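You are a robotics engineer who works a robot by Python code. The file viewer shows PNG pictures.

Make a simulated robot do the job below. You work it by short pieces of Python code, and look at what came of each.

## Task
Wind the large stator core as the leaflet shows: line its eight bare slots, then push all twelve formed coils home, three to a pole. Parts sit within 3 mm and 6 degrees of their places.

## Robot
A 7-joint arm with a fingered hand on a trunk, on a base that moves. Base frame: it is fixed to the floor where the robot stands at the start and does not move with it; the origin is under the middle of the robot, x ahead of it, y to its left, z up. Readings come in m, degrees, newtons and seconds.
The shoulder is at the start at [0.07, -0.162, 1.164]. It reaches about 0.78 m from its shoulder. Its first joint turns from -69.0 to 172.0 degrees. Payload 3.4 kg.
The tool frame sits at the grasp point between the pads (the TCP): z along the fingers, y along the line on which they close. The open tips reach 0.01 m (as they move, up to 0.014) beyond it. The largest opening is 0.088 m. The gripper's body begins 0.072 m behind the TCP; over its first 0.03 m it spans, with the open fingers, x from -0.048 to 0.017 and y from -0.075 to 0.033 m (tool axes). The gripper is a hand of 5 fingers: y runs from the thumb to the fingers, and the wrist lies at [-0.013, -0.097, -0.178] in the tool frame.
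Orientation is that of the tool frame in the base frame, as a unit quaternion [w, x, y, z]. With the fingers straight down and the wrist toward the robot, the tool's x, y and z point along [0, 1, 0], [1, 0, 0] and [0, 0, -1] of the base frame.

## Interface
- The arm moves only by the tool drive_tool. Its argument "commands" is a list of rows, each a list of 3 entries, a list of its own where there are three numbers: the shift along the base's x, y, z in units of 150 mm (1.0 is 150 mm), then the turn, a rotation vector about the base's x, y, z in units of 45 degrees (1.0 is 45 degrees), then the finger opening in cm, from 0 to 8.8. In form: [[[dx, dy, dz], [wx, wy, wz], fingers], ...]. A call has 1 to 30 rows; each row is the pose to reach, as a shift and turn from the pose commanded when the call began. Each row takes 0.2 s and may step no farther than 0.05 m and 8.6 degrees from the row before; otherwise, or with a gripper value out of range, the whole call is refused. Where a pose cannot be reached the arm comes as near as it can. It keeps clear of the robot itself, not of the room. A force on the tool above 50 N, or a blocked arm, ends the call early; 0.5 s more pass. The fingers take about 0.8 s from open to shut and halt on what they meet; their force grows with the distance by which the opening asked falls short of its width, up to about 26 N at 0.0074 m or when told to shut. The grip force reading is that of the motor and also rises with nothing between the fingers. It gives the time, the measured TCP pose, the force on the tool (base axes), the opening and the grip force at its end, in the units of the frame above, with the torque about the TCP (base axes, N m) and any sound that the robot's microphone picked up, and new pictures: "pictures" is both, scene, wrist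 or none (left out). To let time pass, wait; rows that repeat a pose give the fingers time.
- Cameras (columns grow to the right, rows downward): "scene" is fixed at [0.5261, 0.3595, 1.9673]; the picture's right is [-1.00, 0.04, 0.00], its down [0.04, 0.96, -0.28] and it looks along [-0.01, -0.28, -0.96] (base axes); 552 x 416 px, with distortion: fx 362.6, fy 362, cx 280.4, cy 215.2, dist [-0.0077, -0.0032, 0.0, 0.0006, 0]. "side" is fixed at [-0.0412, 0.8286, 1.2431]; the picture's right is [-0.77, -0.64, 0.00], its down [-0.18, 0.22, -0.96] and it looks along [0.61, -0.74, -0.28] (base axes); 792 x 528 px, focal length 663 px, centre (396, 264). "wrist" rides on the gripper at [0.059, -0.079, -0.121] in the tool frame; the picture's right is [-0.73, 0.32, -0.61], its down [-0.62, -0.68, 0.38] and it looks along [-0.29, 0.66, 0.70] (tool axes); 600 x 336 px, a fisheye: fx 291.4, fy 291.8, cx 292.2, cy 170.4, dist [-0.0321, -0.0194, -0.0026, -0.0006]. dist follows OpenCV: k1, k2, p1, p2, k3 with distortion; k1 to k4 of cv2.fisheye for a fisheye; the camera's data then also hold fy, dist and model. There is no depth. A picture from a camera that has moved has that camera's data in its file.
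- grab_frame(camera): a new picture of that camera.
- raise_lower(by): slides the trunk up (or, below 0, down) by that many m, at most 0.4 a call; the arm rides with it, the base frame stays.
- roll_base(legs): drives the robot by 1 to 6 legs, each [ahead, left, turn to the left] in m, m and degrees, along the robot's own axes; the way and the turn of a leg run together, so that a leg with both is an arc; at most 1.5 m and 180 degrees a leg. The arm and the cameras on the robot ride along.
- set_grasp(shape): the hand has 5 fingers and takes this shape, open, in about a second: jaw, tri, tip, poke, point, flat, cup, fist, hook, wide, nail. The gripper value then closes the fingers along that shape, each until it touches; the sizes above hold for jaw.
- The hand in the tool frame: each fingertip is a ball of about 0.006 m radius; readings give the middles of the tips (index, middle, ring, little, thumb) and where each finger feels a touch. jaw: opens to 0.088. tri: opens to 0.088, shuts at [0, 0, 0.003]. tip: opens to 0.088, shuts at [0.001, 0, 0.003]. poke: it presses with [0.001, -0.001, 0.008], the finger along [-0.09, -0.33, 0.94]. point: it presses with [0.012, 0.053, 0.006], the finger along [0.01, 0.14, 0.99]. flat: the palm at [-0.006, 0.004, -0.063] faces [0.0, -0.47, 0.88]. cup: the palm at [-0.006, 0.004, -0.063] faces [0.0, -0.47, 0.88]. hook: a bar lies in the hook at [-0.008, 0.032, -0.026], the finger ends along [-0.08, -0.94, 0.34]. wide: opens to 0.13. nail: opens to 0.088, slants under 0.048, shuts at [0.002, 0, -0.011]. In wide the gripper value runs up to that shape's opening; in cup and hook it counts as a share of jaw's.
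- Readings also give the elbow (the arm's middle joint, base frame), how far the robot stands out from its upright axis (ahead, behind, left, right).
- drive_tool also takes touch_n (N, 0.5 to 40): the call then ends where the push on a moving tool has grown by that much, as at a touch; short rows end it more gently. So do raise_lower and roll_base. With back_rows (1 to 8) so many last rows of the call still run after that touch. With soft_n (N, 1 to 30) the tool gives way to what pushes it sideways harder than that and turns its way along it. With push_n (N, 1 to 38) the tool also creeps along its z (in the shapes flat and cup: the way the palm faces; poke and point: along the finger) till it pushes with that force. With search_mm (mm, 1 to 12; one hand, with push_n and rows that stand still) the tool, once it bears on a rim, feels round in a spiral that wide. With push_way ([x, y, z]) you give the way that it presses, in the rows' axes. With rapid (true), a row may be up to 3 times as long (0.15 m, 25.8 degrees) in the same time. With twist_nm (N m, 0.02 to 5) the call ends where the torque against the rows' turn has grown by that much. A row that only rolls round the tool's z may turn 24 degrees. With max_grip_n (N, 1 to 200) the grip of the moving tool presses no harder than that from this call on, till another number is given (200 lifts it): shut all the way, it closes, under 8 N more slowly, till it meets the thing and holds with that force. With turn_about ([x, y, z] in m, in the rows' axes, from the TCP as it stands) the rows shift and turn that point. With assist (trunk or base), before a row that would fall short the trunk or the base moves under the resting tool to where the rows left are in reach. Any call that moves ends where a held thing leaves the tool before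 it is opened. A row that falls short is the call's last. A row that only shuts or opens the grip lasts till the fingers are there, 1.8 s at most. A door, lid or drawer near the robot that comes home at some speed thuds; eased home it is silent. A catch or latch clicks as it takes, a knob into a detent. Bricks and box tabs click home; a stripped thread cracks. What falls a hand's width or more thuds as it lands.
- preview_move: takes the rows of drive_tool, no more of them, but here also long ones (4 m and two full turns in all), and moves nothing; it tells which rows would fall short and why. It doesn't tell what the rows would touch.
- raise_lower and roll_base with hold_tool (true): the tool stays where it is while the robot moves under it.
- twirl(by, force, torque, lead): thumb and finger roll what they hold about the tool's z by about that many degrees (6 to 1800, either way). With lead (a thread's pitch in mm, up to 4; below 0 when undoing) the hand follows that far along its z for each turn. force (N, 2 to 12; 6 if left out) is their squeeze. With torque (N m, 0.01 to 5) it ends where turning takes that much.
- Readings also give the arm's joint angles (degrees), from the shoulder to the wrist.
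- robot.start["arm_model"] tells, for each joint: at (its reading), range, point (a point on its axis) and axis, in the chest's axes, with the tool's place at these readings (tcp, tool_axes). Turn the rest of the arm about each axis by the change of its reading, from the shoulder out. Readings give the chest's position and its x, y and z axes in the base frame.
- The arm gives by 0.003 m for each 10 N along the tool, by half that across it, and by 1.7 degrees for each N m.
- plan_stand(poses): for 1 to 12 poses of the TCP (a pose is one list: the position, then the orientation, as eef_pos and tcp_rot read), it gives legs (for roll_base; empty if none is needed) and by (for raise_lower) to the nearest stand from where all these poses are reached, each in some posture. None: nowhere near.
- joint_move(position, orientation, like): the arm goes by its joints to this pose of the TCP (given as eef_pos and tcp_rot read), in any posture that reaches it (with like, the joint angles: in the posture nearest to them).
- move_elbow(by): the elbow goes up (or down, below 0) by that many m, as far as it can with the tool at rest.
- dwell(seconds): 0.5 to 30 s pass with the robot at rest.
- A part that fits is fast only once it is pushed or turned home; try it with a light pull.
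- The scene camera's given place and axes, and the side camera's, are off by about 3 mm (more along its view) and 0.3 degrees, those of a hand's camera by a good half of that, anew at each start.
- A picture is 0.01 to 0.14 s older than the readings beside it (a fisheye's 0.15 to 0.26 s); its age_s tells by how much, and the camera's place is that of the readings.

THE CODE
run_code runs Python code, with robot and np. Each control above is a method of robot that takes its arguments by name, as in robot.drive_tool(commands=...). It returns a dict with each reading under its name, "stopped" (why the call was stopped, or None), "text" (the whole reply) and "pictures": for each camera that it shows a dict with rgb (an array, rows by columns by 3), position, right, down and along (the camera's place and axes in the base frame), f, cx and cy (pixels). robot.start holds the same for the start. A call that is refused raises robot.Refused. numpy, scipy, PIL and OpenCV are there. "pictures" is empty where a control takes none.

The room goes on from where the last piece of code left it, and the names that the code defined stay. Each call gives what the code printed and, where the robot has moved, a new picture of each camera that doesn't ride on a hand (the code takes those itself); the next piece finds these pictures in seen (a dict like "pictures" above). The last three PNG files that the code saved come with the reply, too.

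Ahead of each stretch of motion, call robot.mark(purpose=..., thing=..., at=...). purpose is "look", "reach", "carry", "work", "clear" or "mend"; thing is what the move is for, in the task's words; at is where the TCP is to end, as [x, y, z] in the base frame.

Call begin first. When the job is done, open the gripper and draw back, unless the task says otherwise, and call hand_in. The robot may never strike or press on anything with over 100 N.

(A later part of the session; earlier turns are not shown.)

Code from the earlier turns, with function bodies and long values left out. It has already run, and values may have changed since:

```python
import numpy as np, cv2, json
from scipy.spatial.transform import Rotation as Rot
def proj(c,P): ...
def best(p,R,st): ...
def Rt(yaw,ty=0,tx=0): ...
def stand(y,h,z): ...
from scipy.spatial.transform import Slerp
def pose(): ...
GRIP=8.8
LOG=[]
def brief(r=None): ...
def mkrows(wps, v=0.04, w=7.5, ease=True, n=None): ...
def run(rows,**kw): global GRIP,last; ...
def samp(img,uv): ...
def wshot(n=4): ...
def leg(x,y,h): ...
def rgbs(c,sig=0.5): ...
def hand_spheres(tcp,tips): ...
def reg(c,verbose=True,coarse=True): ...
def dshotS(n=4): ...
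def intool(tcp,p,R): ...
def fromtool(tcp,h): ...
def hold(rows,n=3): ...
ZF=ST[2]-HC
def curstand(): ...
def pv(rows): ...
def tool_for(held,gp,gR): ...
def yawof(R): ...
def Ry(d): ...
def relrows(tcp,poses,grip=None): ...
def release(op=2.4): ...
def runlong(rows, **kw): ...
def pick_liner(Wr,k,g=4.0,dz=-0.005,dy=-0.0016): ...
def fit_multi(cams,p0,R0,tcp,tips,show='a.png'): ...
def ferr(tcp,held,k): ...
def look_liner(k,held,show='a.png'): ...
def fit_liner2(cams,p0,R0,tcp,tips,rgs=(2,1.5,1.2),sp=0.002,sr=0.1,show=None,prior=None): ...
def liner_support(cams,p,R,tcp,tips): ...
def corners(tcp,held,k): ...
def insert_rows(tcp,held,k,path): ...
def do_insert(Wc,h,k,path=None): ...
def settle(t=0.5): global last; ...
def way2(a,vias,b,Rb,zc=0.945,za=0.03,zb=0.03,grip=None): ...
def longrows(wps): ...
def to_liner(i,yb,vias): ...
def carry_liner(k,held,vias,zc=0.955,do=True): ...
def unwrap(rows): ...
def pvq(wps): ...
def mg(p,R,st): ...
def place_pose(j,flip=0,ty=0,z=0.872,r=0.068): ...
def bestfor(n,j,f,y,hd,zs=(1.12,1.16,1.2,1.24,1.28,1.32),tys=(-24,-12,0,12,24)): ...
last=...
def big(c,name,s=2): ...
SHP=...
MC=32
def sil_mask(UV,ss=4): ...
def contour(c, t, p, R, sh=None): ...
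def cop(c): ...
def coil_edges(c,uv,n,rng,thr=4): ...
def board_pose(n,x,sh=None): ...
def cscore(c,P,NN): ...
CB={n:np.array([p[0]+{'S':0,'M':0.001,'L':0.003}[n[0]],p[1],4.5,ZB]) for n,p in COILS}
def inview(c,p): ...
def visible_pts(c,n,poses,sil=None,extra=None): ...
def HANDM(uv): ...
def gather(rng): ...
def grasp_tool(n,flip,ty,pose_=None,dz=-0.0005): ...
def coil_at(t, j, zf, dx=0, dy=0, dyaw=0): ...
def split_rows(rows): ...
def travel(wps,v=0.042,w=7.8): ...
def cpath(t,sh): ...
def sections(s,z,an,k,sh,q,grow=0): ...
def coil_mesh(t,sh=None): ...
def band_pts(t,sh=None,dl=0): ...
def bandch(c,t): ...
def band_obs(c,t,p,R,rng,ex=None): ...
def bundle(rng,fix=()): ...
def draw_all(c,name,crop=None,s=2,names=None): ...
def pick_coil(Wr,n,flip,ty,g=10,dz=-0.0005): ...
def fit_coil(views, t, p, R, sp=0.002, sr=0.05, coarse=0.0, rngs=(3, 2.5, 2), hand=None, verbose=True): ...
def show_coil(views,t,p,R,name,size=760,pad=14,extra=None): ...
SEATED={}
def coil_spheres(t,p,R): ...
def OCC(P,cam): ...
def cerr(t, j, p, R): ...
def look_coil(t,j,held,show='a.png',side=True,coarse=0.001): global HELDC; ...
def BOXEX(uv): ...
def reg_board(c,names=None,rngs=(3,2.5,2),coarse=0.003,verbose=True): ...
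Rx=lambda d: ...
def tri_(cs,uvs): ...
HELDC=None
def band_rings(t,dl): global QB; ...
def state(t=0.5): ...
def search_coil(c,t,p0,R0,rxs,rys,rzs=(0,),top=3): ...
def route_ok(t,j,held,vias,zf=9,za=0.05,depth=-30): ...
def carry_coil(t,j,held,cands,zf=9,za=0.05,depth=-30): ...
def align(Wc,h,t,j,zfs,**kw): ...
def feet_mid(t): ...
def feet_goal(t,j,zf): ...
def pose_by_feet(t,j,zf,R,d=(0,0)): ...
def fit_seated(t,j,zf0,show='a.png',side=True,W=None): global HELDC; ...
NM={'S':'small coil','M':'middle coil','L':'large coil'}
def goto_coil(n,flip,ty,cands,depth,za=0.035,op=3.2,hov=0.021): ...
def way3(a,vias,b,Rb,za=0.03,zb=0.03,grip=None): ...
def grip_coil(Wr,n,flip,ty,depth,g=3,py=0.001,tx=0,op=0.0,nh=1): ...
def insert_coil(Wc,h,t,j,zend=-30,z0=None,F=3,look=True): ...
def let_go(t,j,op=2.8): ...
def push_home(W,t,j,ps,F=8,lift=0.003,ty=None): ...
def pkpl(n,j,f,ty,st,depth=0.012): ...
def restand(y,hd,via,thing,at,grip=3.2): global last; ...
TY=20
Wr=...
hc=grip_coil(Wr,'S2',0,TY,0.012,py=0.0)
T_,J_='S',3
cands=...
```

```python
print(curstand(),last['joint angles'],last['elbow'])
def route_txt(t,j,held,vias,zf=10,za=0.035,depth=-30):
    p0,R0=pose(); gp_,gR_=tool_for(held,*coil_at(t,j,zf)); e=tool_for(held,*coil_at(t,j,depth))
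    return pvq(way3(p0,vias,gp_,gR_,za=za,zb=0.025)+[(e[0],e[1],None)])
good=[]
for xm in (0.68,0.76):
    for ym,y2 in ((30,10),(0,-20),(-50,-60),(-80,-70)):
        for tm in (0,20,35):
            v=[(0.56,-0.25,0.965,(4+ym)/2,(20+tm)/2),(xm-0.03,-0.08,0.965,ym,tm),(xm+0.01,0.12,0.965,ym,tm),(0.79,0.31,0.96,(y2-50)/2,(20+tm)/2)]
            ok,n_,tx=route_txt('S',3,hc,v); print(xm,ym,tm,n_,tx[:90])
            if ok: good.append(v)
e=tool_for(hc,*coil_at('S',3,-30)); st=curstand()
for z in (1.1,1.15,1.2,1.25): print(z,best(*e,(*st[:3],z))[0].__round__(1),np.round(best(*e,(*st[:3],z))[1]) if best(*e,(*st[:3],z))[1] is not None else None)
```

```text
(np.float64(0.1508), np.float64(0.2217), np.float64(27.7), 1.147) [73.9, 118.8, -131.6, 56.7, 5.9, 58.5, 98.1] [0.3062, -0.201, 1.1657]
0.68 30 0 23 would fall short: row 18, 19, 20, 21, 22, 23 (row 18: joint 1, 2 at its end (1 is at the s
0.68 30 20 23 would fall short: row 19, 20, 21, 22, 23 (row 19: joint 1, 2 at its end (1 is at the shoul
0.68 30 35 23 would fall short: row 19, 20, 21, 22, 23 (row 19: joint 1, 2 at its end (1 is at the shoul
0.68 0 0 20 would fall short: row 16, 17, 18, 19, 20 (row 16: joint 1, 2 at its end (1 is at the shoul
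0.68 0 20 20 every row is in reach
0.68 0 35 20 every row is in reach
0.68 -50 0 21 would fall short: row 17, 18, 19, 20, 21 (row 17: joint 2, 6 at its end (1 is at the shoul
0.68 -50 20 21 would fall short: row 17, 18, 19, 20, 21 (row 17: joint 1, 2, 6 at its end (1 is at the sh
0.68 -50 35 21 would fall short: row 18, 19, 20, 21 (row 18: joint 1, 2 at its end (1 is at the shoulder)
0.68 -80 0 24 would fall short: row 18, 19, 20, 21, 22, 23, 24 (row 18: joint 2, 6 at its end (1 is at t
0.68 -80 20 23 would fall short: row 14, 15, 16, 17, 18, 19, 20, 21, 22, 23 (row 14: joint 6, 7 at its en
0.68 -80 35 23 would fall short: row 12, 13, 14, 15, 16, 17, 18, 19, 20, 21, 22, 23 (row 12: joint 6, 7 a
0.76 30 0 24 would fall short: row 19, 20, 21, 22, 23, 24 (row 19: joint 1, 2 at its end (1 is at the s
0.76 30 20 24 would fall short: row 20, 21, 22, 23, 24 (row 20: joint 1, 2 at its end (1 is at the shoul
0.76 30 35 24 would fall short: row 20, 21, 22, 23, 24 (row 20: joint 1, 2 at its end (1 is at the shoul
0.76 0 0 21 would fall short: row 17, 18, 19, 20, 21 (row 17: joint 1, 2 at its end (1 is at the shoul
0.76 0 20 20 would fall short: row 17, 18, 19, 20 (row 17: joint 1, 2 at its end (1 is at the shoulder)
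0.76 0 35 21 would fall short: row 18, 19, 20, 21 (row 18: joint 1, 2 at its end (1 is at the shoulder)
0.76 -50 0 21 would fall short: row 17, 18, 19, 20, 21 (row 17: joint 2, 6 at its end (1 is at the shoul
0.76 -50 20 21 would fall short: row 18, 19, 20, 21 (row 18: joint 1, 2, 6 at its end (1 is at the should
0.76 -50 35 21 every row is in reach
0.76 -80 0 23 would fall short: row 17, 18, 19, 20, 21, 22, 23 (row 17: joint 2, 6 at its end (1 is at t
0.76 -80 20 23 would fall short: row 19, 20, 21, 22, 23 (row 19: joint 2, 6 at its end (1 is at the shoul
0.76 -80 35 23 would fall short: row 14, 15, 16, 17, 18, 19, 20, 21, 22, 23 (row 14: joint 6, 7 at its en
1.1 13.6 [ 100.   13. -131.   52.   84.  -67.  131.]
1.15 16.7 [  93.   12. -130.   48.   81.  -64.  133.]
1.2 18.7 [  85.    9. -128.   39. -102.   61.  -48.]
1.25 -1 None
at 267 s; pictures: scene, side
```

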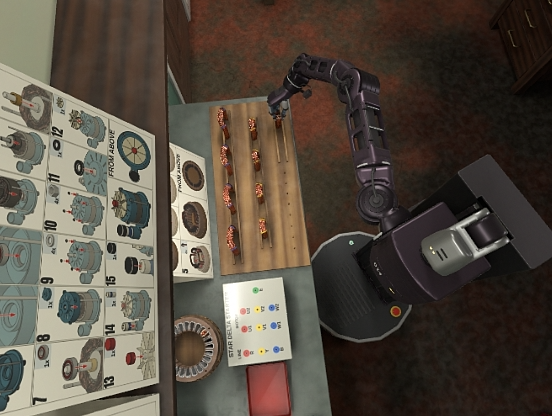

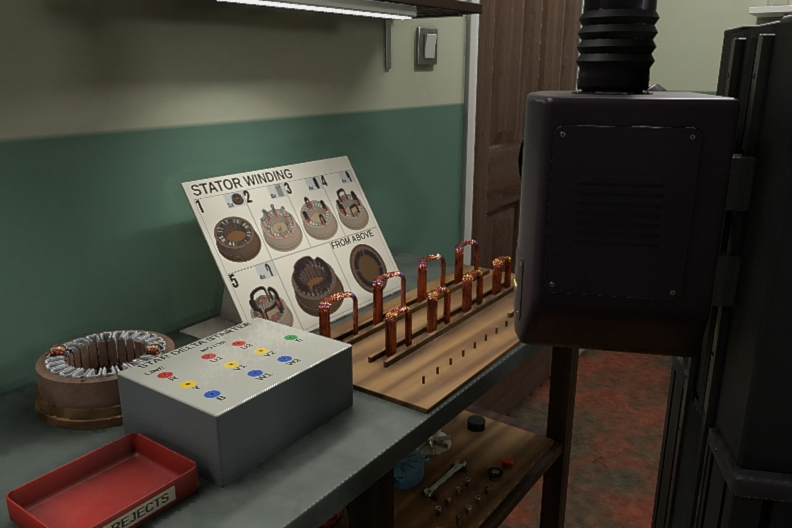

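```python
def carry2(t,j,held,vias,k,zf=10,za=0.035,depth=-30):
    global last
    p0,R0=pose(); gp_,gR_=tool_for(held,*coil_at(t,j,zf)); e=tool_for(held,*coil_at(t,j,depth))
    robot.mark(purpose='carry',thing=NM[t],at=[float(v) for v in e[0]])
    w=way3(p0,vias,gp_,gR_,za=za,zb=0.025); rows=mkrows(w[:k+1],v=0.038,w=7.2)
    if not pv(unwrap(rows)): return False
    r=run(rows); print(last['joint angles'],last['elbow'],last['chest position'][2])
    if r['stopped']: return False
    rest=w[k+1:]; ok,n_,tx=pvq(rest+[(e[0],e[1],None)]); print(tx[:150])
    if not ok: return False
    if not travel(rest,v=0.036,w=7.2): return False
    state(0.7); return True
v=good[0]; print(v)
if carry2(T_,J_,hc,v,3): Wc,Dc,h=look_coil(T_,J_,hc)
```

```text
[(0.56, -0.25, 0.965, 2.0, 20.0), (0.65, -0.08, 0.965, 0, 20), (0.6900000000000001, 0.12, 0.965, 0, 20), (0.79, 0.31, 0.96, -35.0, 20.0)]
16 every row is in reach
t 271.6 pos [0.6932 0.1205 0.9637] yaw 0.1 F [0.4, -0.5, -0.4] T [0.01, -0.01, 0.01] w 0.0056 ff 3.4 stop None
    touch: [[0.0021, 0.0067, -0.0053], -, -, -, [0.001, -0.0094, -0.0044]] | joints allow a turn about the tool's z of: [150.0, -130.0]
[-15.2, 130.1, -21.2, 126.4, 21.4, -18.5, 140.3] [0.4688, -0.0705, 1.3261] 1.1496
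every row is in reach
12 every row is in reach
t 277.1 pos [0.8378 0.3806 0.9181] yaw -52.1 F [-0.1, 0.4, -0.3] T [0.0, 0.01, 0.0] w 0.0072 ff 2.9 stop None
    touch: [[0.0022, 0.0075, -0.0097], -, -, -, [0.0008, -0.0091, -0.0039]] | joints allow a turn about the tool's z of: [20.0, -160.0]
    [88.0, 15.9, -112.0, 51.0, 65.1, -73.3, 132.3] [0.5852, 0.1974, 1.1676]
w 0.0072 ff 2.6 F [0.33, 0.11, -0.68] tips [0.0012, 0.006, 0.0032] [0.0011, -0.0098, 0.0017] touch [[0.001, 0.0081, -0.0105], None, None, None, [0.0011, -0.0094, -0.004]]
reg [ 1.1 -0.7  0.1] [-0.05 -0.02 -0.15] 210 32 0.1
coil fit [57, 7, 72] res 0.26 moved [ 0.6 -0.9  0.8] [ 5.3 -0.5  0.9]
in tool [ 3.7 -2.3 -9.7]
feet [[-0.3, -0.5, 10.9], [-0.6, -0.4, 12.3]] arch [-0.8 -5.3 67.1] ypr [ 0.7 -0.4  4.9]
at 278 s; pictures: scene, side, a.png
```

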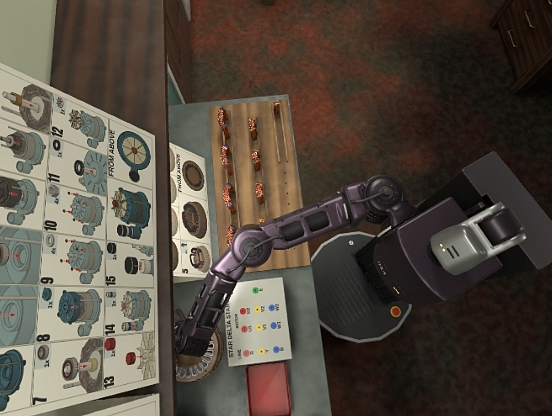

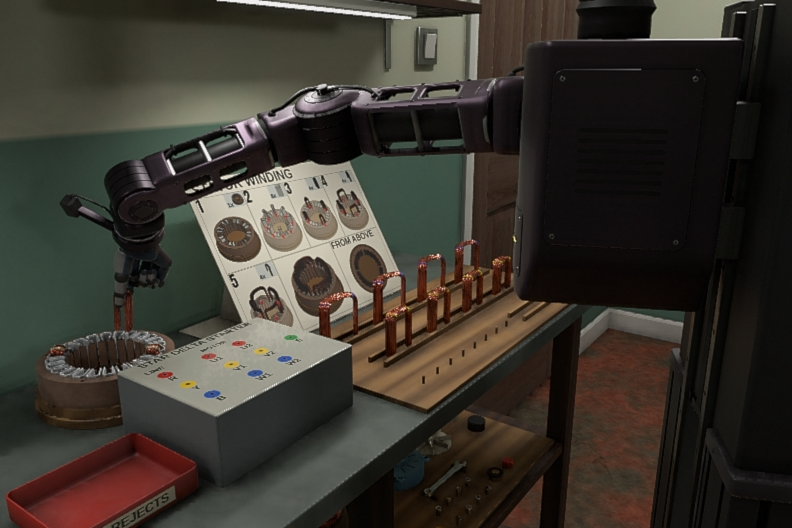

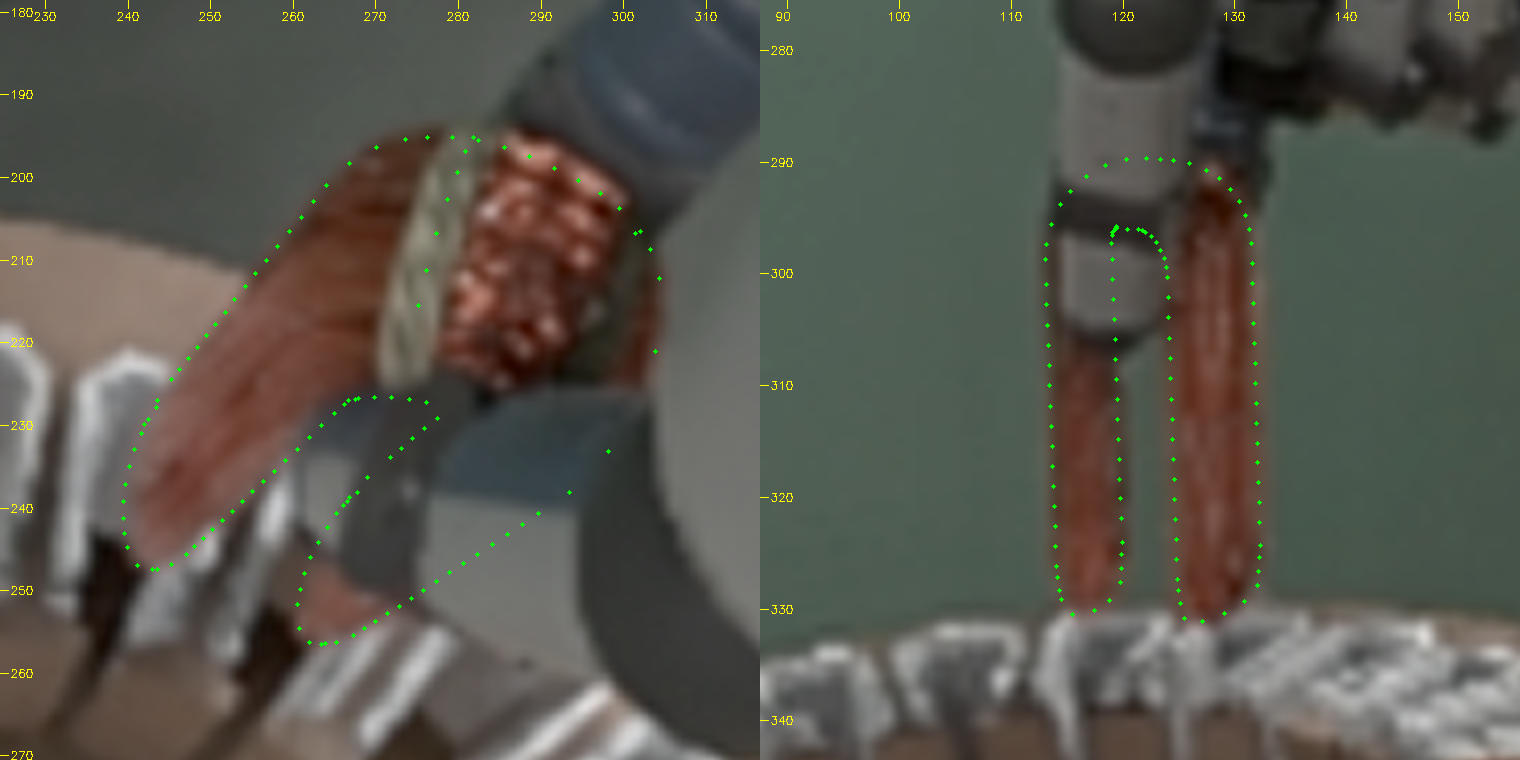

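```python
rows=align(Wc,h,T_,J_,(8,6))
if pv(rows+relrows(Wc['tcp'],[tool_for(h,*coil_at(T_,J_,-30))])):
    run(hold(rows,1)); state(0.6); print(last['joint angles']); Wc,Dc,h=look_coil(T_,J_,h,coarse=0)
```

```text
4 every row is in reach
t 278.8 pos [0.8437 0.3837 0.9142] yaw -53.3 F [0.3, -1.3, -1.0] T [0.0, -0.02, 0.02] w 0.007 ff 2.9 stop None
    touch: [[0.0013, 0.0082, -0.0108], -, -, -, [0.0006, -0.0081, -0.0047]] | joints allow a turn about the tool's z of: [0.0, -140.0]
w 0.007 ff 3.3 F [-0.26, 0.08, -0.66] tips [0.0012, 0.006, 0.0032] [0.001, -0.0101, 0.0026] touch [[0.0015, 0.0071, -0.0097], None, None, None, [0.0016, -0.0093, -0.0057]]
[85.5, 9.2, -110.3, 35.3, 69.1, -74.8, 121.1]
reg [ 0.1 -1.6 -0.4] [-0.    0.   -0.22] 180 32 0.11
coil fit [58, 7, 73] res 0.32 moved [ 0.5 -0.1  0.3] [-0.1  0.3 -1.1]
in tool [  3.7  -1.8 -10.1]
feet [[0.7, 1.2, 7.1], [1.4, 0.9, 7.1]] arch [ 1.1  1.  62.8] ypr [-1.3  0.1  0. ]
at 279 s; pictures: scene, side, a.png
```

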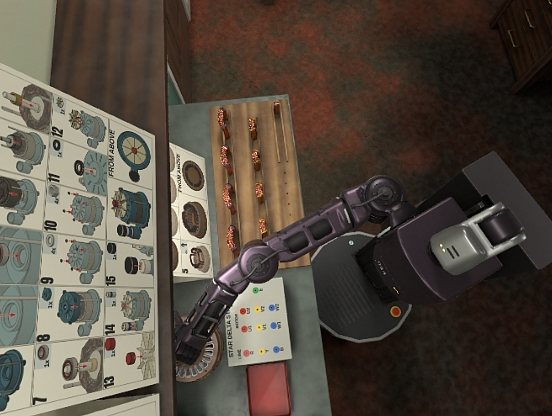

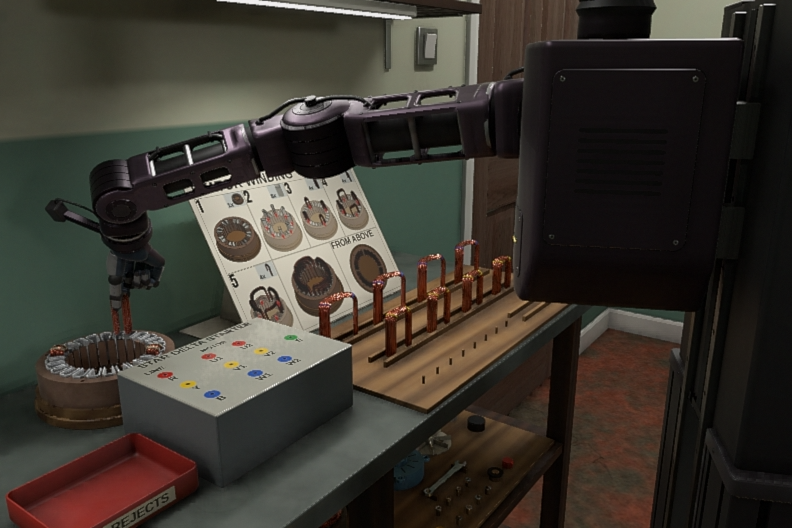

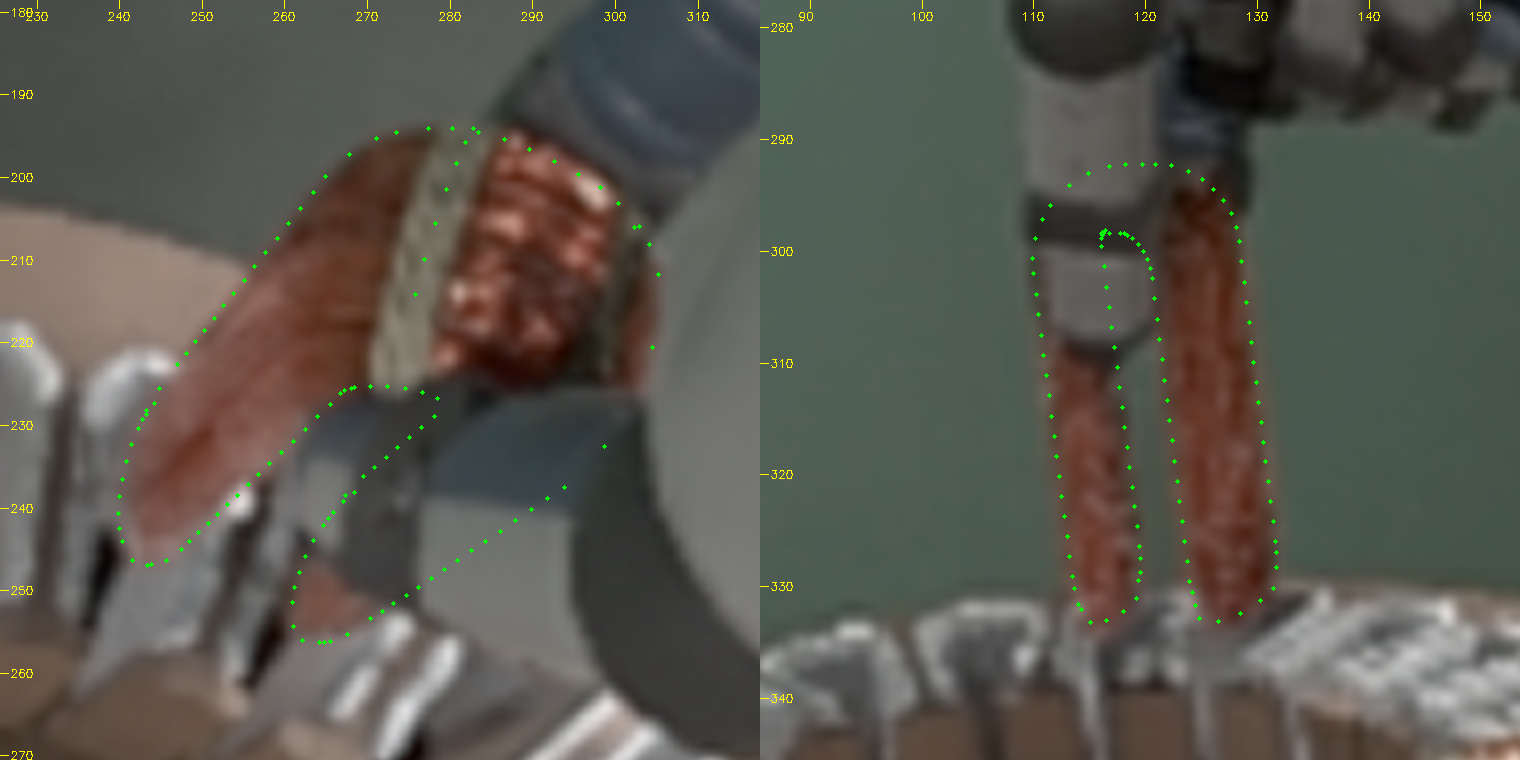

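```python
def push_home(W,t,j,ps,F=8,lift=0.003,ty=None,op=0.25):
    p,R=W['tcp']; top=ps[0]+[0,0,SHP['b']]; TP=np.array([0.0005,-0.0005,0.003]); R2=R if ty is None else Rt(yawof(R),ty)
    a=top+[0,0,0.0056+lift]-R2@TP; g0=GRIP
    robot.mark(purpose='work',thing=NM[t],at=[float(v) for v in a-[0,0,lift]])
    Rm=Slerp([0,1],Rot.from_matrix(np.array([R,R2])))
    rows=relrows(W['tcp'],[(p+(a-p)*[0.4,0.4,0.7],Rm(0.45).as_matrix())],grip=g0)+relrows(W['tcp'],[(a,Rm(0.9).as_matrix())],grip=g0*0.8)+relrows(W['tcp'],[(a,R2)],grip=op)
    if not pv(rows): return
    run(rows,max_grip_n=10)
    z0=pose()[0][2]; r=run([[[0,0,-d/0.15],[0,0,0],op] for d in (0.004,0.008,0.012,0.015)],touch_n=F)
    print('pressed down by',round((z0-pose()[0][2])*1000,1),'mm of',lift*1000,'free',[l for l in r['text'].split('\n') if 'sound' in l or 'click' in l]); return r
def finish(n,t,j,Wc,h2,zmin=-24):
    pc,Rc_=fromtool(Wc['tcp'],h2); z=(pc+Rc_@feet_mid(t))[2]*1000-ZF*1000
    if z>zmin: print('not deep enough',z); return False
    Wq,Dq,ps=let_go(t,j)
    if ps[0][2]-ZF>SHP['H'+t]-0.030: print('stands high'); return False
    push_home(Wq,t,j,ps); Wq2,Dq2,ps2=fit_seated(t,j,-46); SEATED[n]=coil_at(t,j,-46,dx=0.3); return True
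Wc,Dc,h2=insert_coil(Wc,h,T_,J_,-29)
if not LOG[-1]['stopped']: finish('S2',T_,J_,Wc,h2)
```

```text
9 every row is in reach
t 281.9 pos [0.8428 0.3834 0.878 ] yaw -52.2 F [0.0, -0.2, -0.5] T [-0.01, 0.0, 0.01] w 0.007 ff 2.9 stop None
    touch: [[0.001, 0.0077, -0.0099], -, -, -, [0.0003, -0.0094, -0.0046]] | joints allow a turn about the tool's z of: [0.0, -130.0]
w 0.007 ff 3.1 F [0.21, -0.15, -0.93] tips [0.0012, 0.006, 0.0032] [0.001, -0.0101, 0.0026] touch [[0.0015, 0.008, -0.0101], None, None, None, [0.0008, -0.0089, -0.0042]]
reg [ 0.5 -1.  -0.1] [ 0.05 -0.11 -0.18] 161 32 0.1
coil fit [16, 9, 12] res 0.3 moved [ 0.  -0.1  0.1] [ 0.5  0.8 -0.7]
in tool [  3.7  -1.8 -10.2]
feet [[-1.0, 1.2, -29.1], [-0.4, 1.4, -28.9]] arch [ 0.   0.6 26.6] ypr [-0.8  0.8  0.7]
t 284.0 pos [0.843  0.3833 0.8784] yaw -52.2 F [-0.5, 0.0, 1.1] T [0.02, 0.02, 0.01] w 0.0284 ff 0.1 stop None
    mean force: [-0.03, 0.09, -0.46] | joints allow a turn about the tool's z of: [0.0, -130.0]
reg [ 0.2 -0.9 -0.1] [ 0.02 -0.24 -0.24] 130 29 0.11
band scan -44.5
coil fit [16, 17, 11] res 0.31 moved [ 0.4 -0.1 -0.3] [-1.2 -0.2  0.1]
feet [[1.1, -1.2, -44.6], [0.8, -1.5, -45.0]] arch [ 0.7 -0.1 10.9] ypr [ 0.1 -0.2 -1.2]
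3 every row is in reach
t 286.4 pos [0.8422 0.3806 0.8877] yaw -52.2 F [0.5, -0.3, -0.4] T [0.04, 0.01, 0.0] w 0.0018 ff 0.0 stop None
    joints allow a turn about the tool's z of: [0.0, -140.0]
t 287.8 pos [0.8435 0.3818 0.883 ] yaw -52.3 F [1.0, 0.2, 2.5] T [0.0, 0.0, 0.0] w 0.0042 ff 0.1 stop stopped in row 4: the force on the tool changed by as much as was asked; the commanded pose now lies on the row's line, as far along as the tool got
    touch: [[-0.0005, 0.0062, 0.0076], -, -, -, [-0.0001, -0.0061, 0.0084]] | joints allow a turn about the tool's z of: [0.0, -130.0] | stopped in row 4: the force on the tool changed by as much as was asked; the commanded pose now lies on the row's line, as far along as the tool got
pressed down by 4.7 mm of 3.0 free []
reg [ 0.7 -0.9 -1.1] [-0.03 -0.18 -0.12] 166 31 0.13
band scan -26.0
coil fit [8, 6] res 0.44 moved [-0.1  0.6 -0.7] [-0.3 -0.  -1.1]
feet [[0.1, 0.3, -26.7], [0.5, 0.3, -26.8]] arch [ 0.2  0.6 28.9] ypr [-1.1 -0.  -0.3]
at 288 s; pictures: scene, side, b.png, a.png
```

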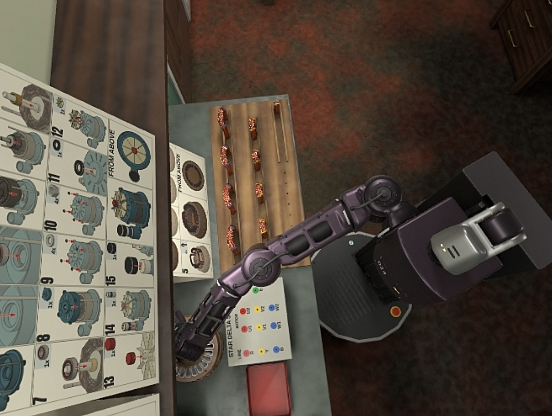

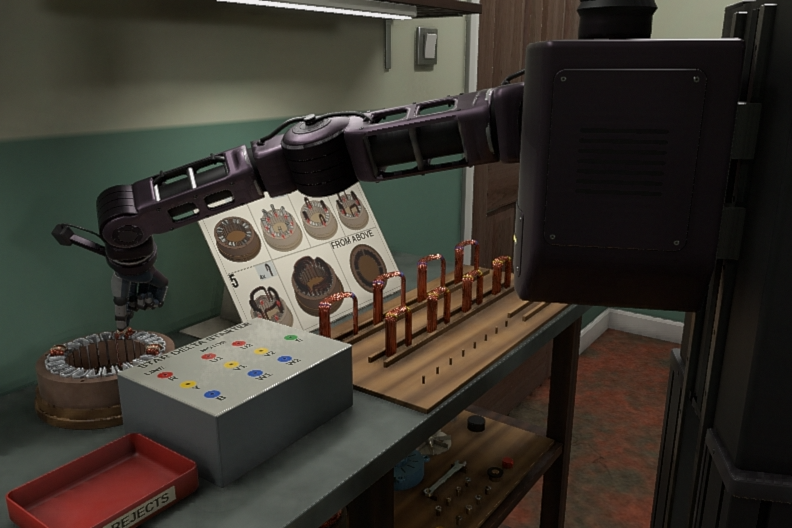

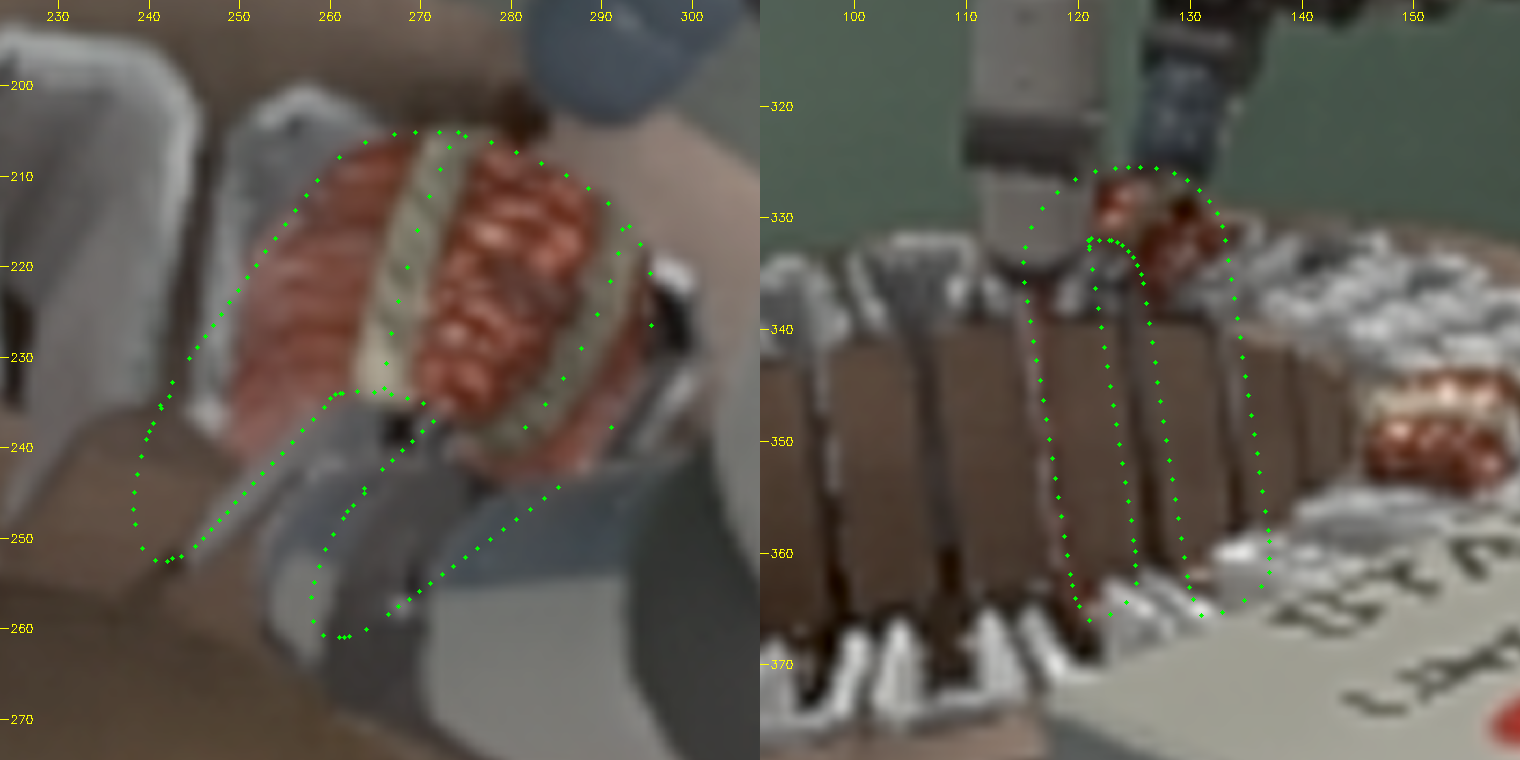

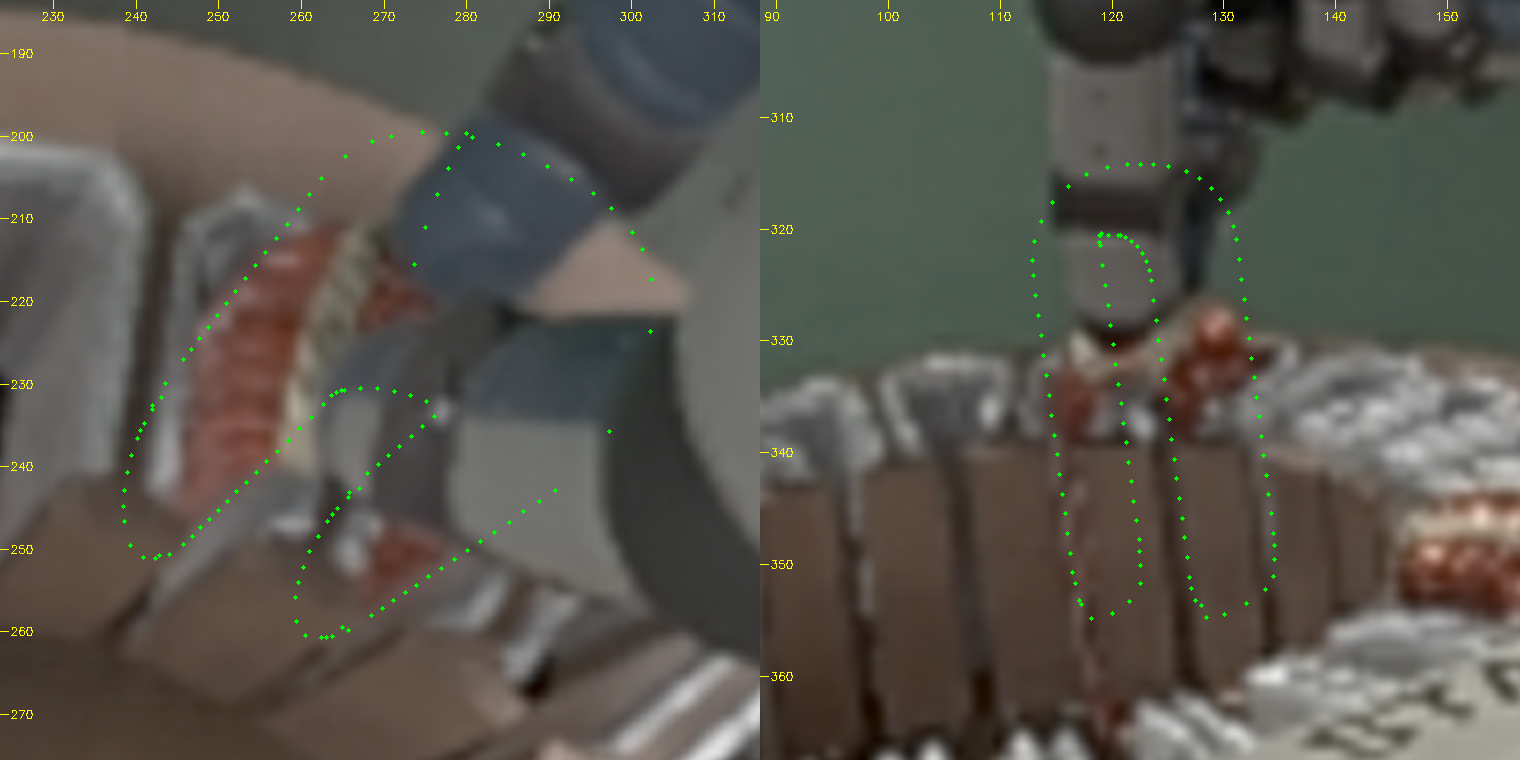

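```python
def fit_seated(t,j,zf0,show='a.png',side=True,W=None,rng=(-50,-25)):
    global HELDC
    HELDC=(t,*coil_at(t,j,zf0)); W=W or reg(wshot(6)); D=dshotS(6); W['zmin']=ZF+0.004; D['zmin']=ZF+0.006; D['wt']=0.8; D['ex']=BOXEX
    for c in (W,D): rgbs(c); cop(c); bandch(c,t)
    sc=[]
    for z in np.arange(*rng,0.5):
        p,R=coil_at(t,j,z); I,n,P=band_obs(W,t,p,R,None); sc.append((samp(bandch(W,t),proj(W,P)).mean() if len(I)>2 else -99,z))
    z=max(sc)[1] if max(sc)[0]>-99 else zf0; print('band scan',z); hs=hand_spheres(W['tcp'],W['tips'])
    W['occ']=seat_occ(W); D['occ']=seat_occ(D)
    p,R=fit_coil([W,D] if side else [W],t,*coil_at(t,j,z),sp=0.001,sr=0.015,hand=hs); cerr(t,j,p,R); HELDC=None
    if show: show_coil([W,D],t,p,R,show)
    return W,D,(p,R)
def seat_occ(c):
    L=[]
    for k,v in SEATED.items():
        if inview(c,v[0]):
            V=coil_mesh(k[0])[0]@v[1].T+v[0]; V=V[V[:,0,2]>ZF-0.003]; L.append(sil_mask(proj(c,V.reshape(-1,3)).reshape(len(V),MC,2)))
    def f(P,uv,NN):
        o=np.zeros(len(P),bool)
        for ins in L: o|=ins(uv+1.5*NN)|ins(uv)
        return o
    return f
def finish(n,t,j,Wc,h2,zmin=-24):
    pc,Rc_=fromtool(Wc['tcp'],h2); z=(pc+Rc_@feet_mid(t))[2]*1000-ZF*1000
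    if z>zmin: print('not deep enough',z); return False
    Wq,Dq,ps=let_go(t,j)
    if ps[0][2]-ZF>SHP['H'+t]-0.030: print('stands high'); return False
    push_home(Wq,t,j,ps); p,R=pose(); print('tips at',round(((p+R@[0,0,0.003])[2]-ZF-SHP['H'+t])*1000,1),'(home about -37)')
    SEATED[n]=coil_at(t,j,-45.5,dx=0.3); return True
TY=-27
C3=[[(0.77,0.28,0.95,-30,15),(0.69,0.10,0.95,0,5),(0.62,-0.10,0.95,10,-12),(0.54,-0.28,0.94,6,-24)],
    [(0.79,0.31,0.95,-35,20),(0.69,0.12,0.95,0,20),(0.65,-0.08,0.95,0,0),(0.56,-0.27,0.94,4,-20)],
    [(0.77,0.28,0.95,-30,10),(0.74,0.10,0.95,-10,0),(0.68,-0.10,0.95,0,-12),(0.57,-0.28,0.94,4,-24)]]
Wr=goto_coil('S3',0,TY,C3,0.012)
```

```text
21 every row is in reach
12 every row is in reach
t 291.3 pos [0.6512 0.0019 0.9488] yaw 5.0 F [-0.7, -0.9, -0.4] T [-0.02, 0.03, 0.0] w 0.0313 ff 0.1 stop None
    joints allow a turn about the tool's z of: [20.0, -110.0]
    [108.7, 109.2, -119.6, 130.3, 45.7, -63.1, 54.0] [0.3669, -0.1899, 1.156]
12 every row is in reach
t 294.7 pos [ 0.5141 -0.363   0.8917] yaw 2.3 F [0.2, 0.0, -0.9] T [-0.01, -0.01, -0.01] w 0.0313 ff 0.0 stop None
    joints allow a turn about the tool's z of: [80.0, 0.0]
    [88.4, 137.5, -118.0, 90.7, 68.8, -18.0, -12.7] [0.2108, -0.1915, 1.1842]
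board reg [0.9 2.2 1. ] [ 0.03  0.14 -0.09] 309 0.28
coil fit [70, 11] res 0.28 moved [ 1.  -1.2 -1.4] [0.3 0.6 3.8]
[ 0.5151 -0.3656  0.8659] [6.  0.6 0.3]
at 295 s; pictures: scene, side, a.png
```

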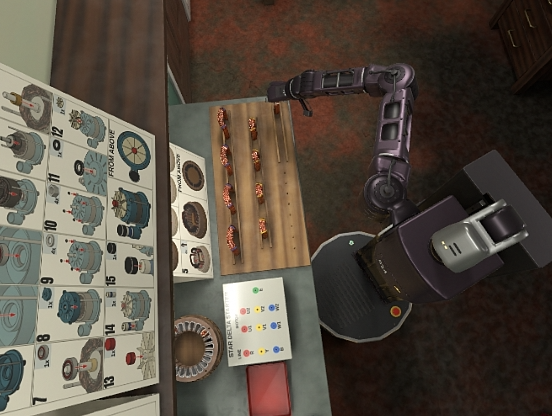

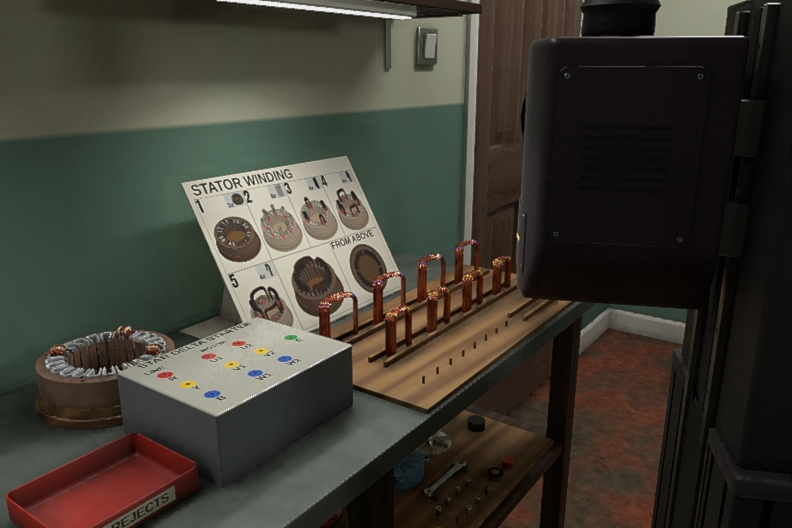

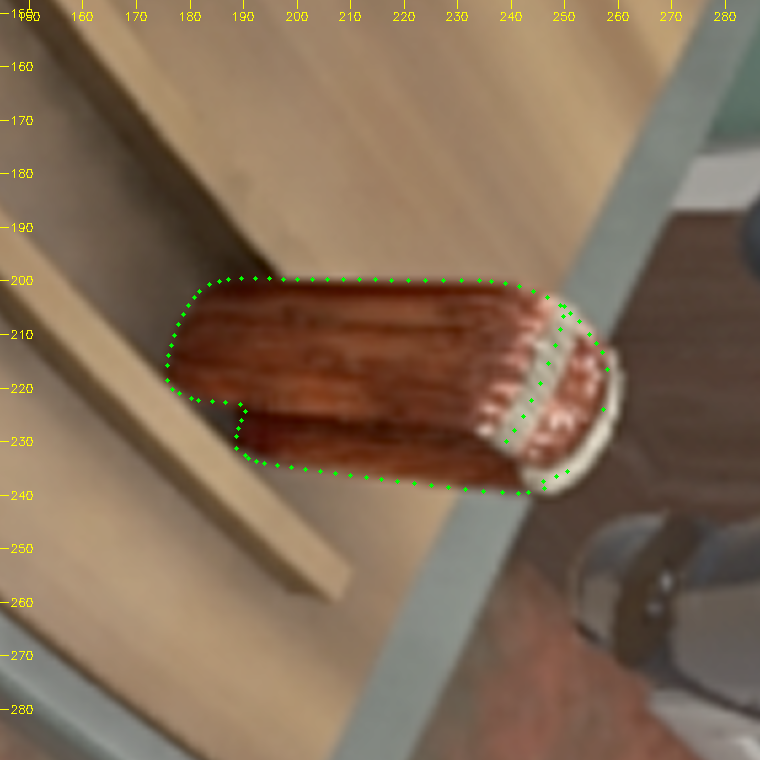

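```python
CB['S3'][:3]=[0.5147,-0.3650,5.0]
hc=grip_coil(Wr,'S3',0,TY,0.012,py=-0.0015)
T_,J_='S',1
cands=[[(0.56,-0.27,0.965,15,-27),(0.65,-0.06,0.97,45,-27),(0.70,0.15,0.97,80,-27),(0.74,0.36,0.965,118,-27)],
       [(0.57,-0.27,0.965,10,-27),(0.69,-0.06,0.97,35,-27),(0.74,0.15,0.97,70,-27),(0.75,0.36,0.965,112,-27)],
       [(0.55,-0.25,0.965,25,-27),(0.62,-0.04,0.97,65,-27),(0.68,0.17,0.97,100,-27),(0.73,0.36,0.965,125,-27)]]
if hc is not None and abs(hc[0][2]+0.008)<0.005:
    for v in cands:
        if route_ok(T_,J_,hc,v,10,0.035):
            if carry2(T_,J_,hc,v,3): Wc,Dc,h=look_coil(T_,J_,hc,show='b.png')
            break
```

```text
shift [  2.4  -3.4 -34.2] turn [ 0.1 -0.3  2.8]
6 every row is in reach
t 297.9 pos [ 0.5157 -0.3668  0.8555] yaw 4.8 F [-0.2, 0.0, 0.1] T [0.02, -0.02, 0.02] w 0.0045 ff 3.1 stop None
    mean force: [-0.14, -0.12, 0.14] | touch: [[0.0023, 0.0103, -0.0109], -, -, -, [0.0009, -0.0079, -0.002]] | joints allow a turn about the tool's z of: [0.0, 0.0]
w 0.0003 ff 3.2 F [-0.7, 0.29, 0.27] tips [0.0011, 0.0078, 0.0036] [0.0002, -0.0105, 0.0033] touch [[0.0022, 0.0092, -0.0106], None, None, None, [0.0008, -0.0086, -0.0044]]
board reg [-1.1  1.4  1.4] [-0.01  0.18  0.25] 188 0.21
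coil fit [52, 3] res 0.32 moved [ 0.8 -2.2 -0.6] [-2.2  0.4  6.8]
in tool [-6.1  1.7 -7.8] ypr [11.8  0.5 -2.1] rise -0.6
22 every row is in reach
18 every row is in reach
t 303.2 pos [0.7016 0.1497 0.9702] yaw 80.1 F [1.1, 0.1, -0.3] T [0.0, -0.01, 0.01] w 0.0003 ff 3.4 stop None
    touch: [[0.0038, 0.0092, -0.01], -, -, -, [0.0024, -0.0086, -0.0055]] | joints allow a turn about the tool's z of: [70.0, -140.0]
[77.9, 87.4, -90.1, 121.0, 68.1, -36.8, -18.7] [0.4713, -0.1432, 1.184] 1.1935
every row is in reach
13 every row is in reach
t 306.9 pos [0.7552 0.4779 0.9162] yaw 124.6 F [0.4, -0.5, -0.9] T [0.01, -0.03, 0.01] w 0.0003 ff 3.2 stop None
    touch: [[0.0032, 0.0095, -0.0103], -, -, -, [0.0005, -0.0078, -0.0054]] | joints allow a turn about the tool's z of: [30.0, -20.0]
    [75.5, 21.6, -83.8, 49.0, 114.2, -51.1, -92.9] [0.5844, 0.1667, 1.1247]
w 0.0003 ff 3.3 F [-0.31, -0.43, -0.5] tips [0.0006, 0.0068, 0.0038] [-0.0001, -0.0086, 0.0033] touch [[0.0034, 0.009, -0.0102], None, None, None, [0.001, -0.0081, -0.0048]]
reg [-1.3 -1.5 -0.8] [ 0.06 -0.17 -0.13] 279 41 0.19
coil fit [57, 5, 75] res 0.24 moved [-0.9  2.7  1.6] [-6.1 -4.7  0. ]
in tool [ -4.4   0.5 -10.3]
feet [[4.8, -0.8, 11.6], [4.5, -2.1, 9.7]] arch [ 0.3  5.  65.8] ypr [ 0.1 -4.5 -6.7]
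at 308 s; pictures: scene, side, a.png, b.png
```

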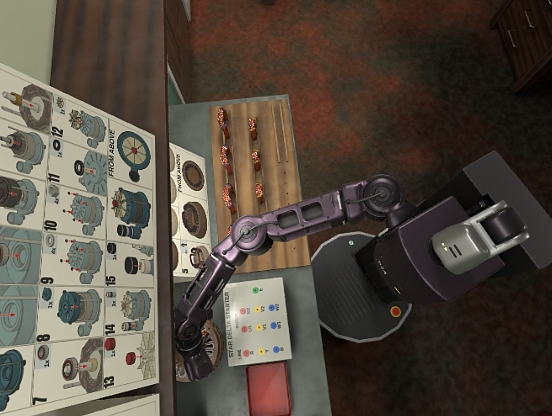

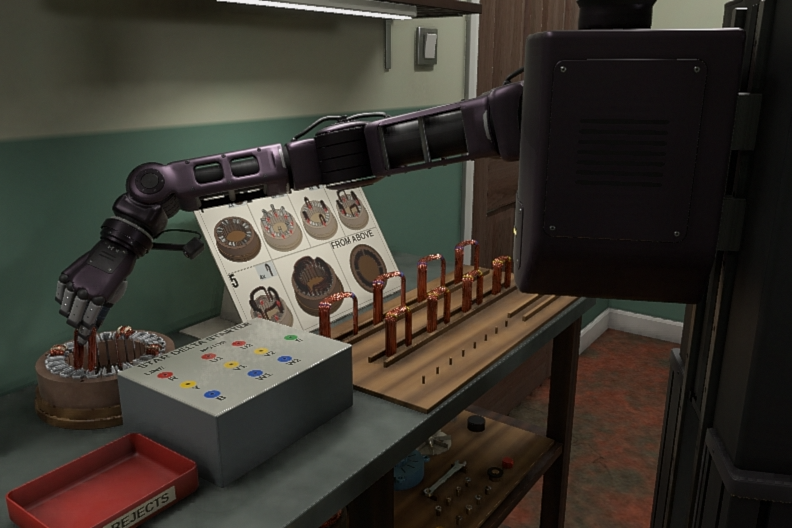

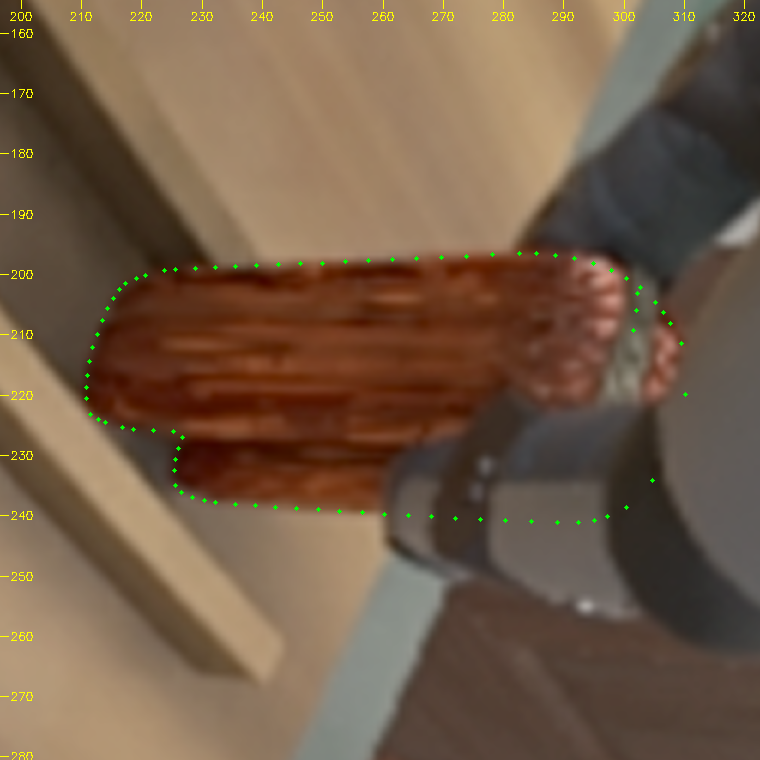

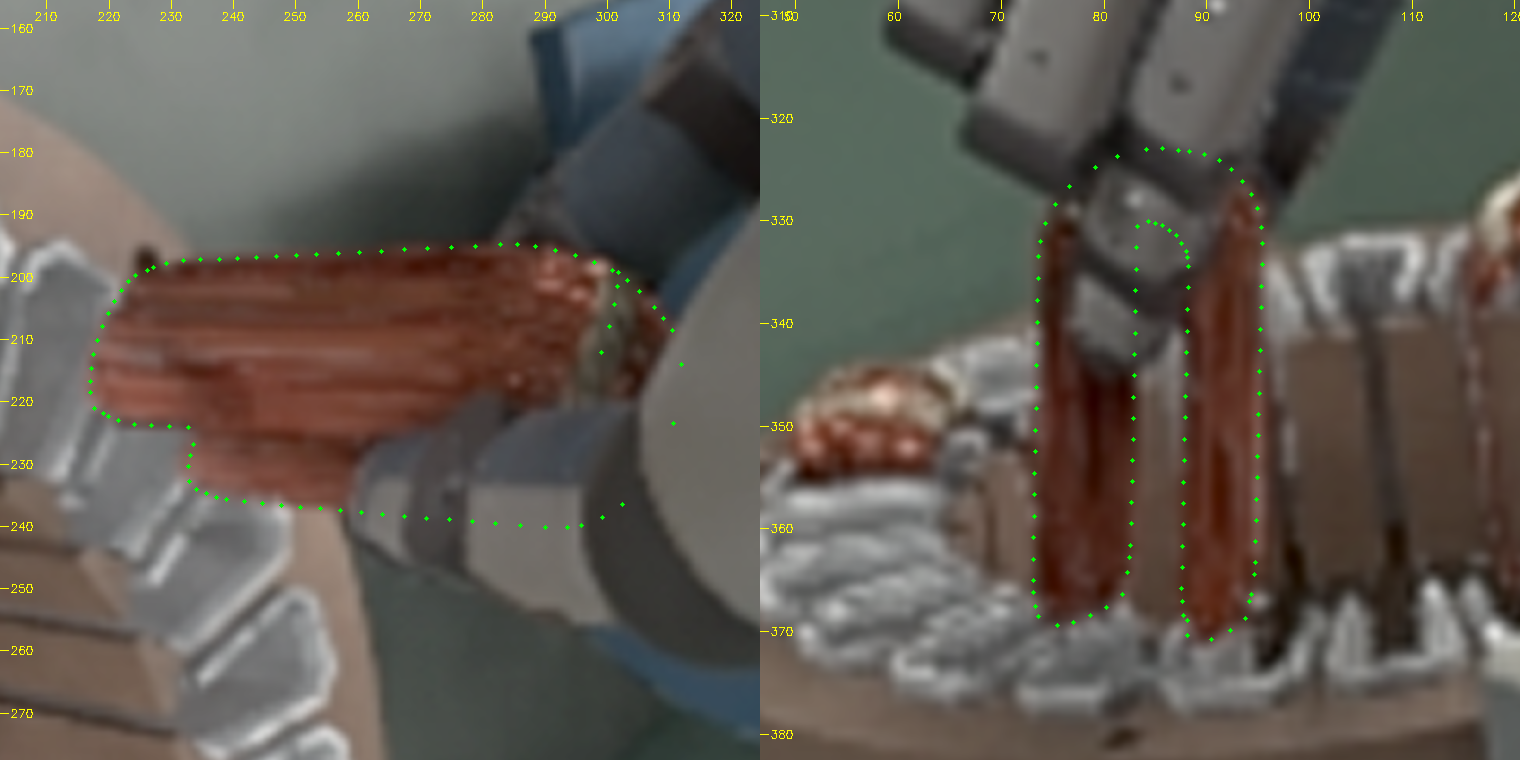

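```python
rows=align(Wc,h,T_,J_,(8,6))
if pv(rows+relrows(Wc['tcp'],[tool_for(h,*coil_at(T_,J_,-29))])):
    run(hold(rows,1)); state(0.6); print(last['joint angles']); Wc,Dc,h=look_coil(T_,J_,h,coarse=0)
```

```text
4 every row is in reach
t 308.6 pos [0.7588 0.4784 0.9147] yaw 125.1 F [0.8, 0.9, -0.6] T [0.01, 0.0, 0.0] w 0.0003 ff 2.6 stop None
    touch: [[0.0029, 0.0088, -0.01], -, -, -, [0.0019, -0.0074, -0.0051]] | joints allow a turn about the tool's z of: [30.0, 0.0]
w 0.0003 ff 2.8 F [0.04, -0.17, -0.43] tips [0.0006, 0.0068, 0.0038] [-0.0001, -0.0086, 0.0033] touch [[0.0028, 0.0092, -0.0093], None, None, None, [0.0024, -0.0084, -0.0049]]
[78.2, 13.3, -85.6, 34.4, 113.7, -60.3, -93.9]
reg [-1.5 -1.2 -1. ] [ 0.29 -0.02 -0.09] 295 43 0.1
coil fit [60, 3, 71] res 0.27 moved [-0.1 -0.2  0.1] [-0.  -0.4 -0.3]
in tool [ -4.6   0.4 -10.4]
feet [[1.0, 0.1, 7.2], [1.1, -0.2, 7.2]] arch [ 0.3 -0.2 62.9] ypr [-0.3 -0.8  0.2]
at 309 s; pictures: scene, side, a.png
```

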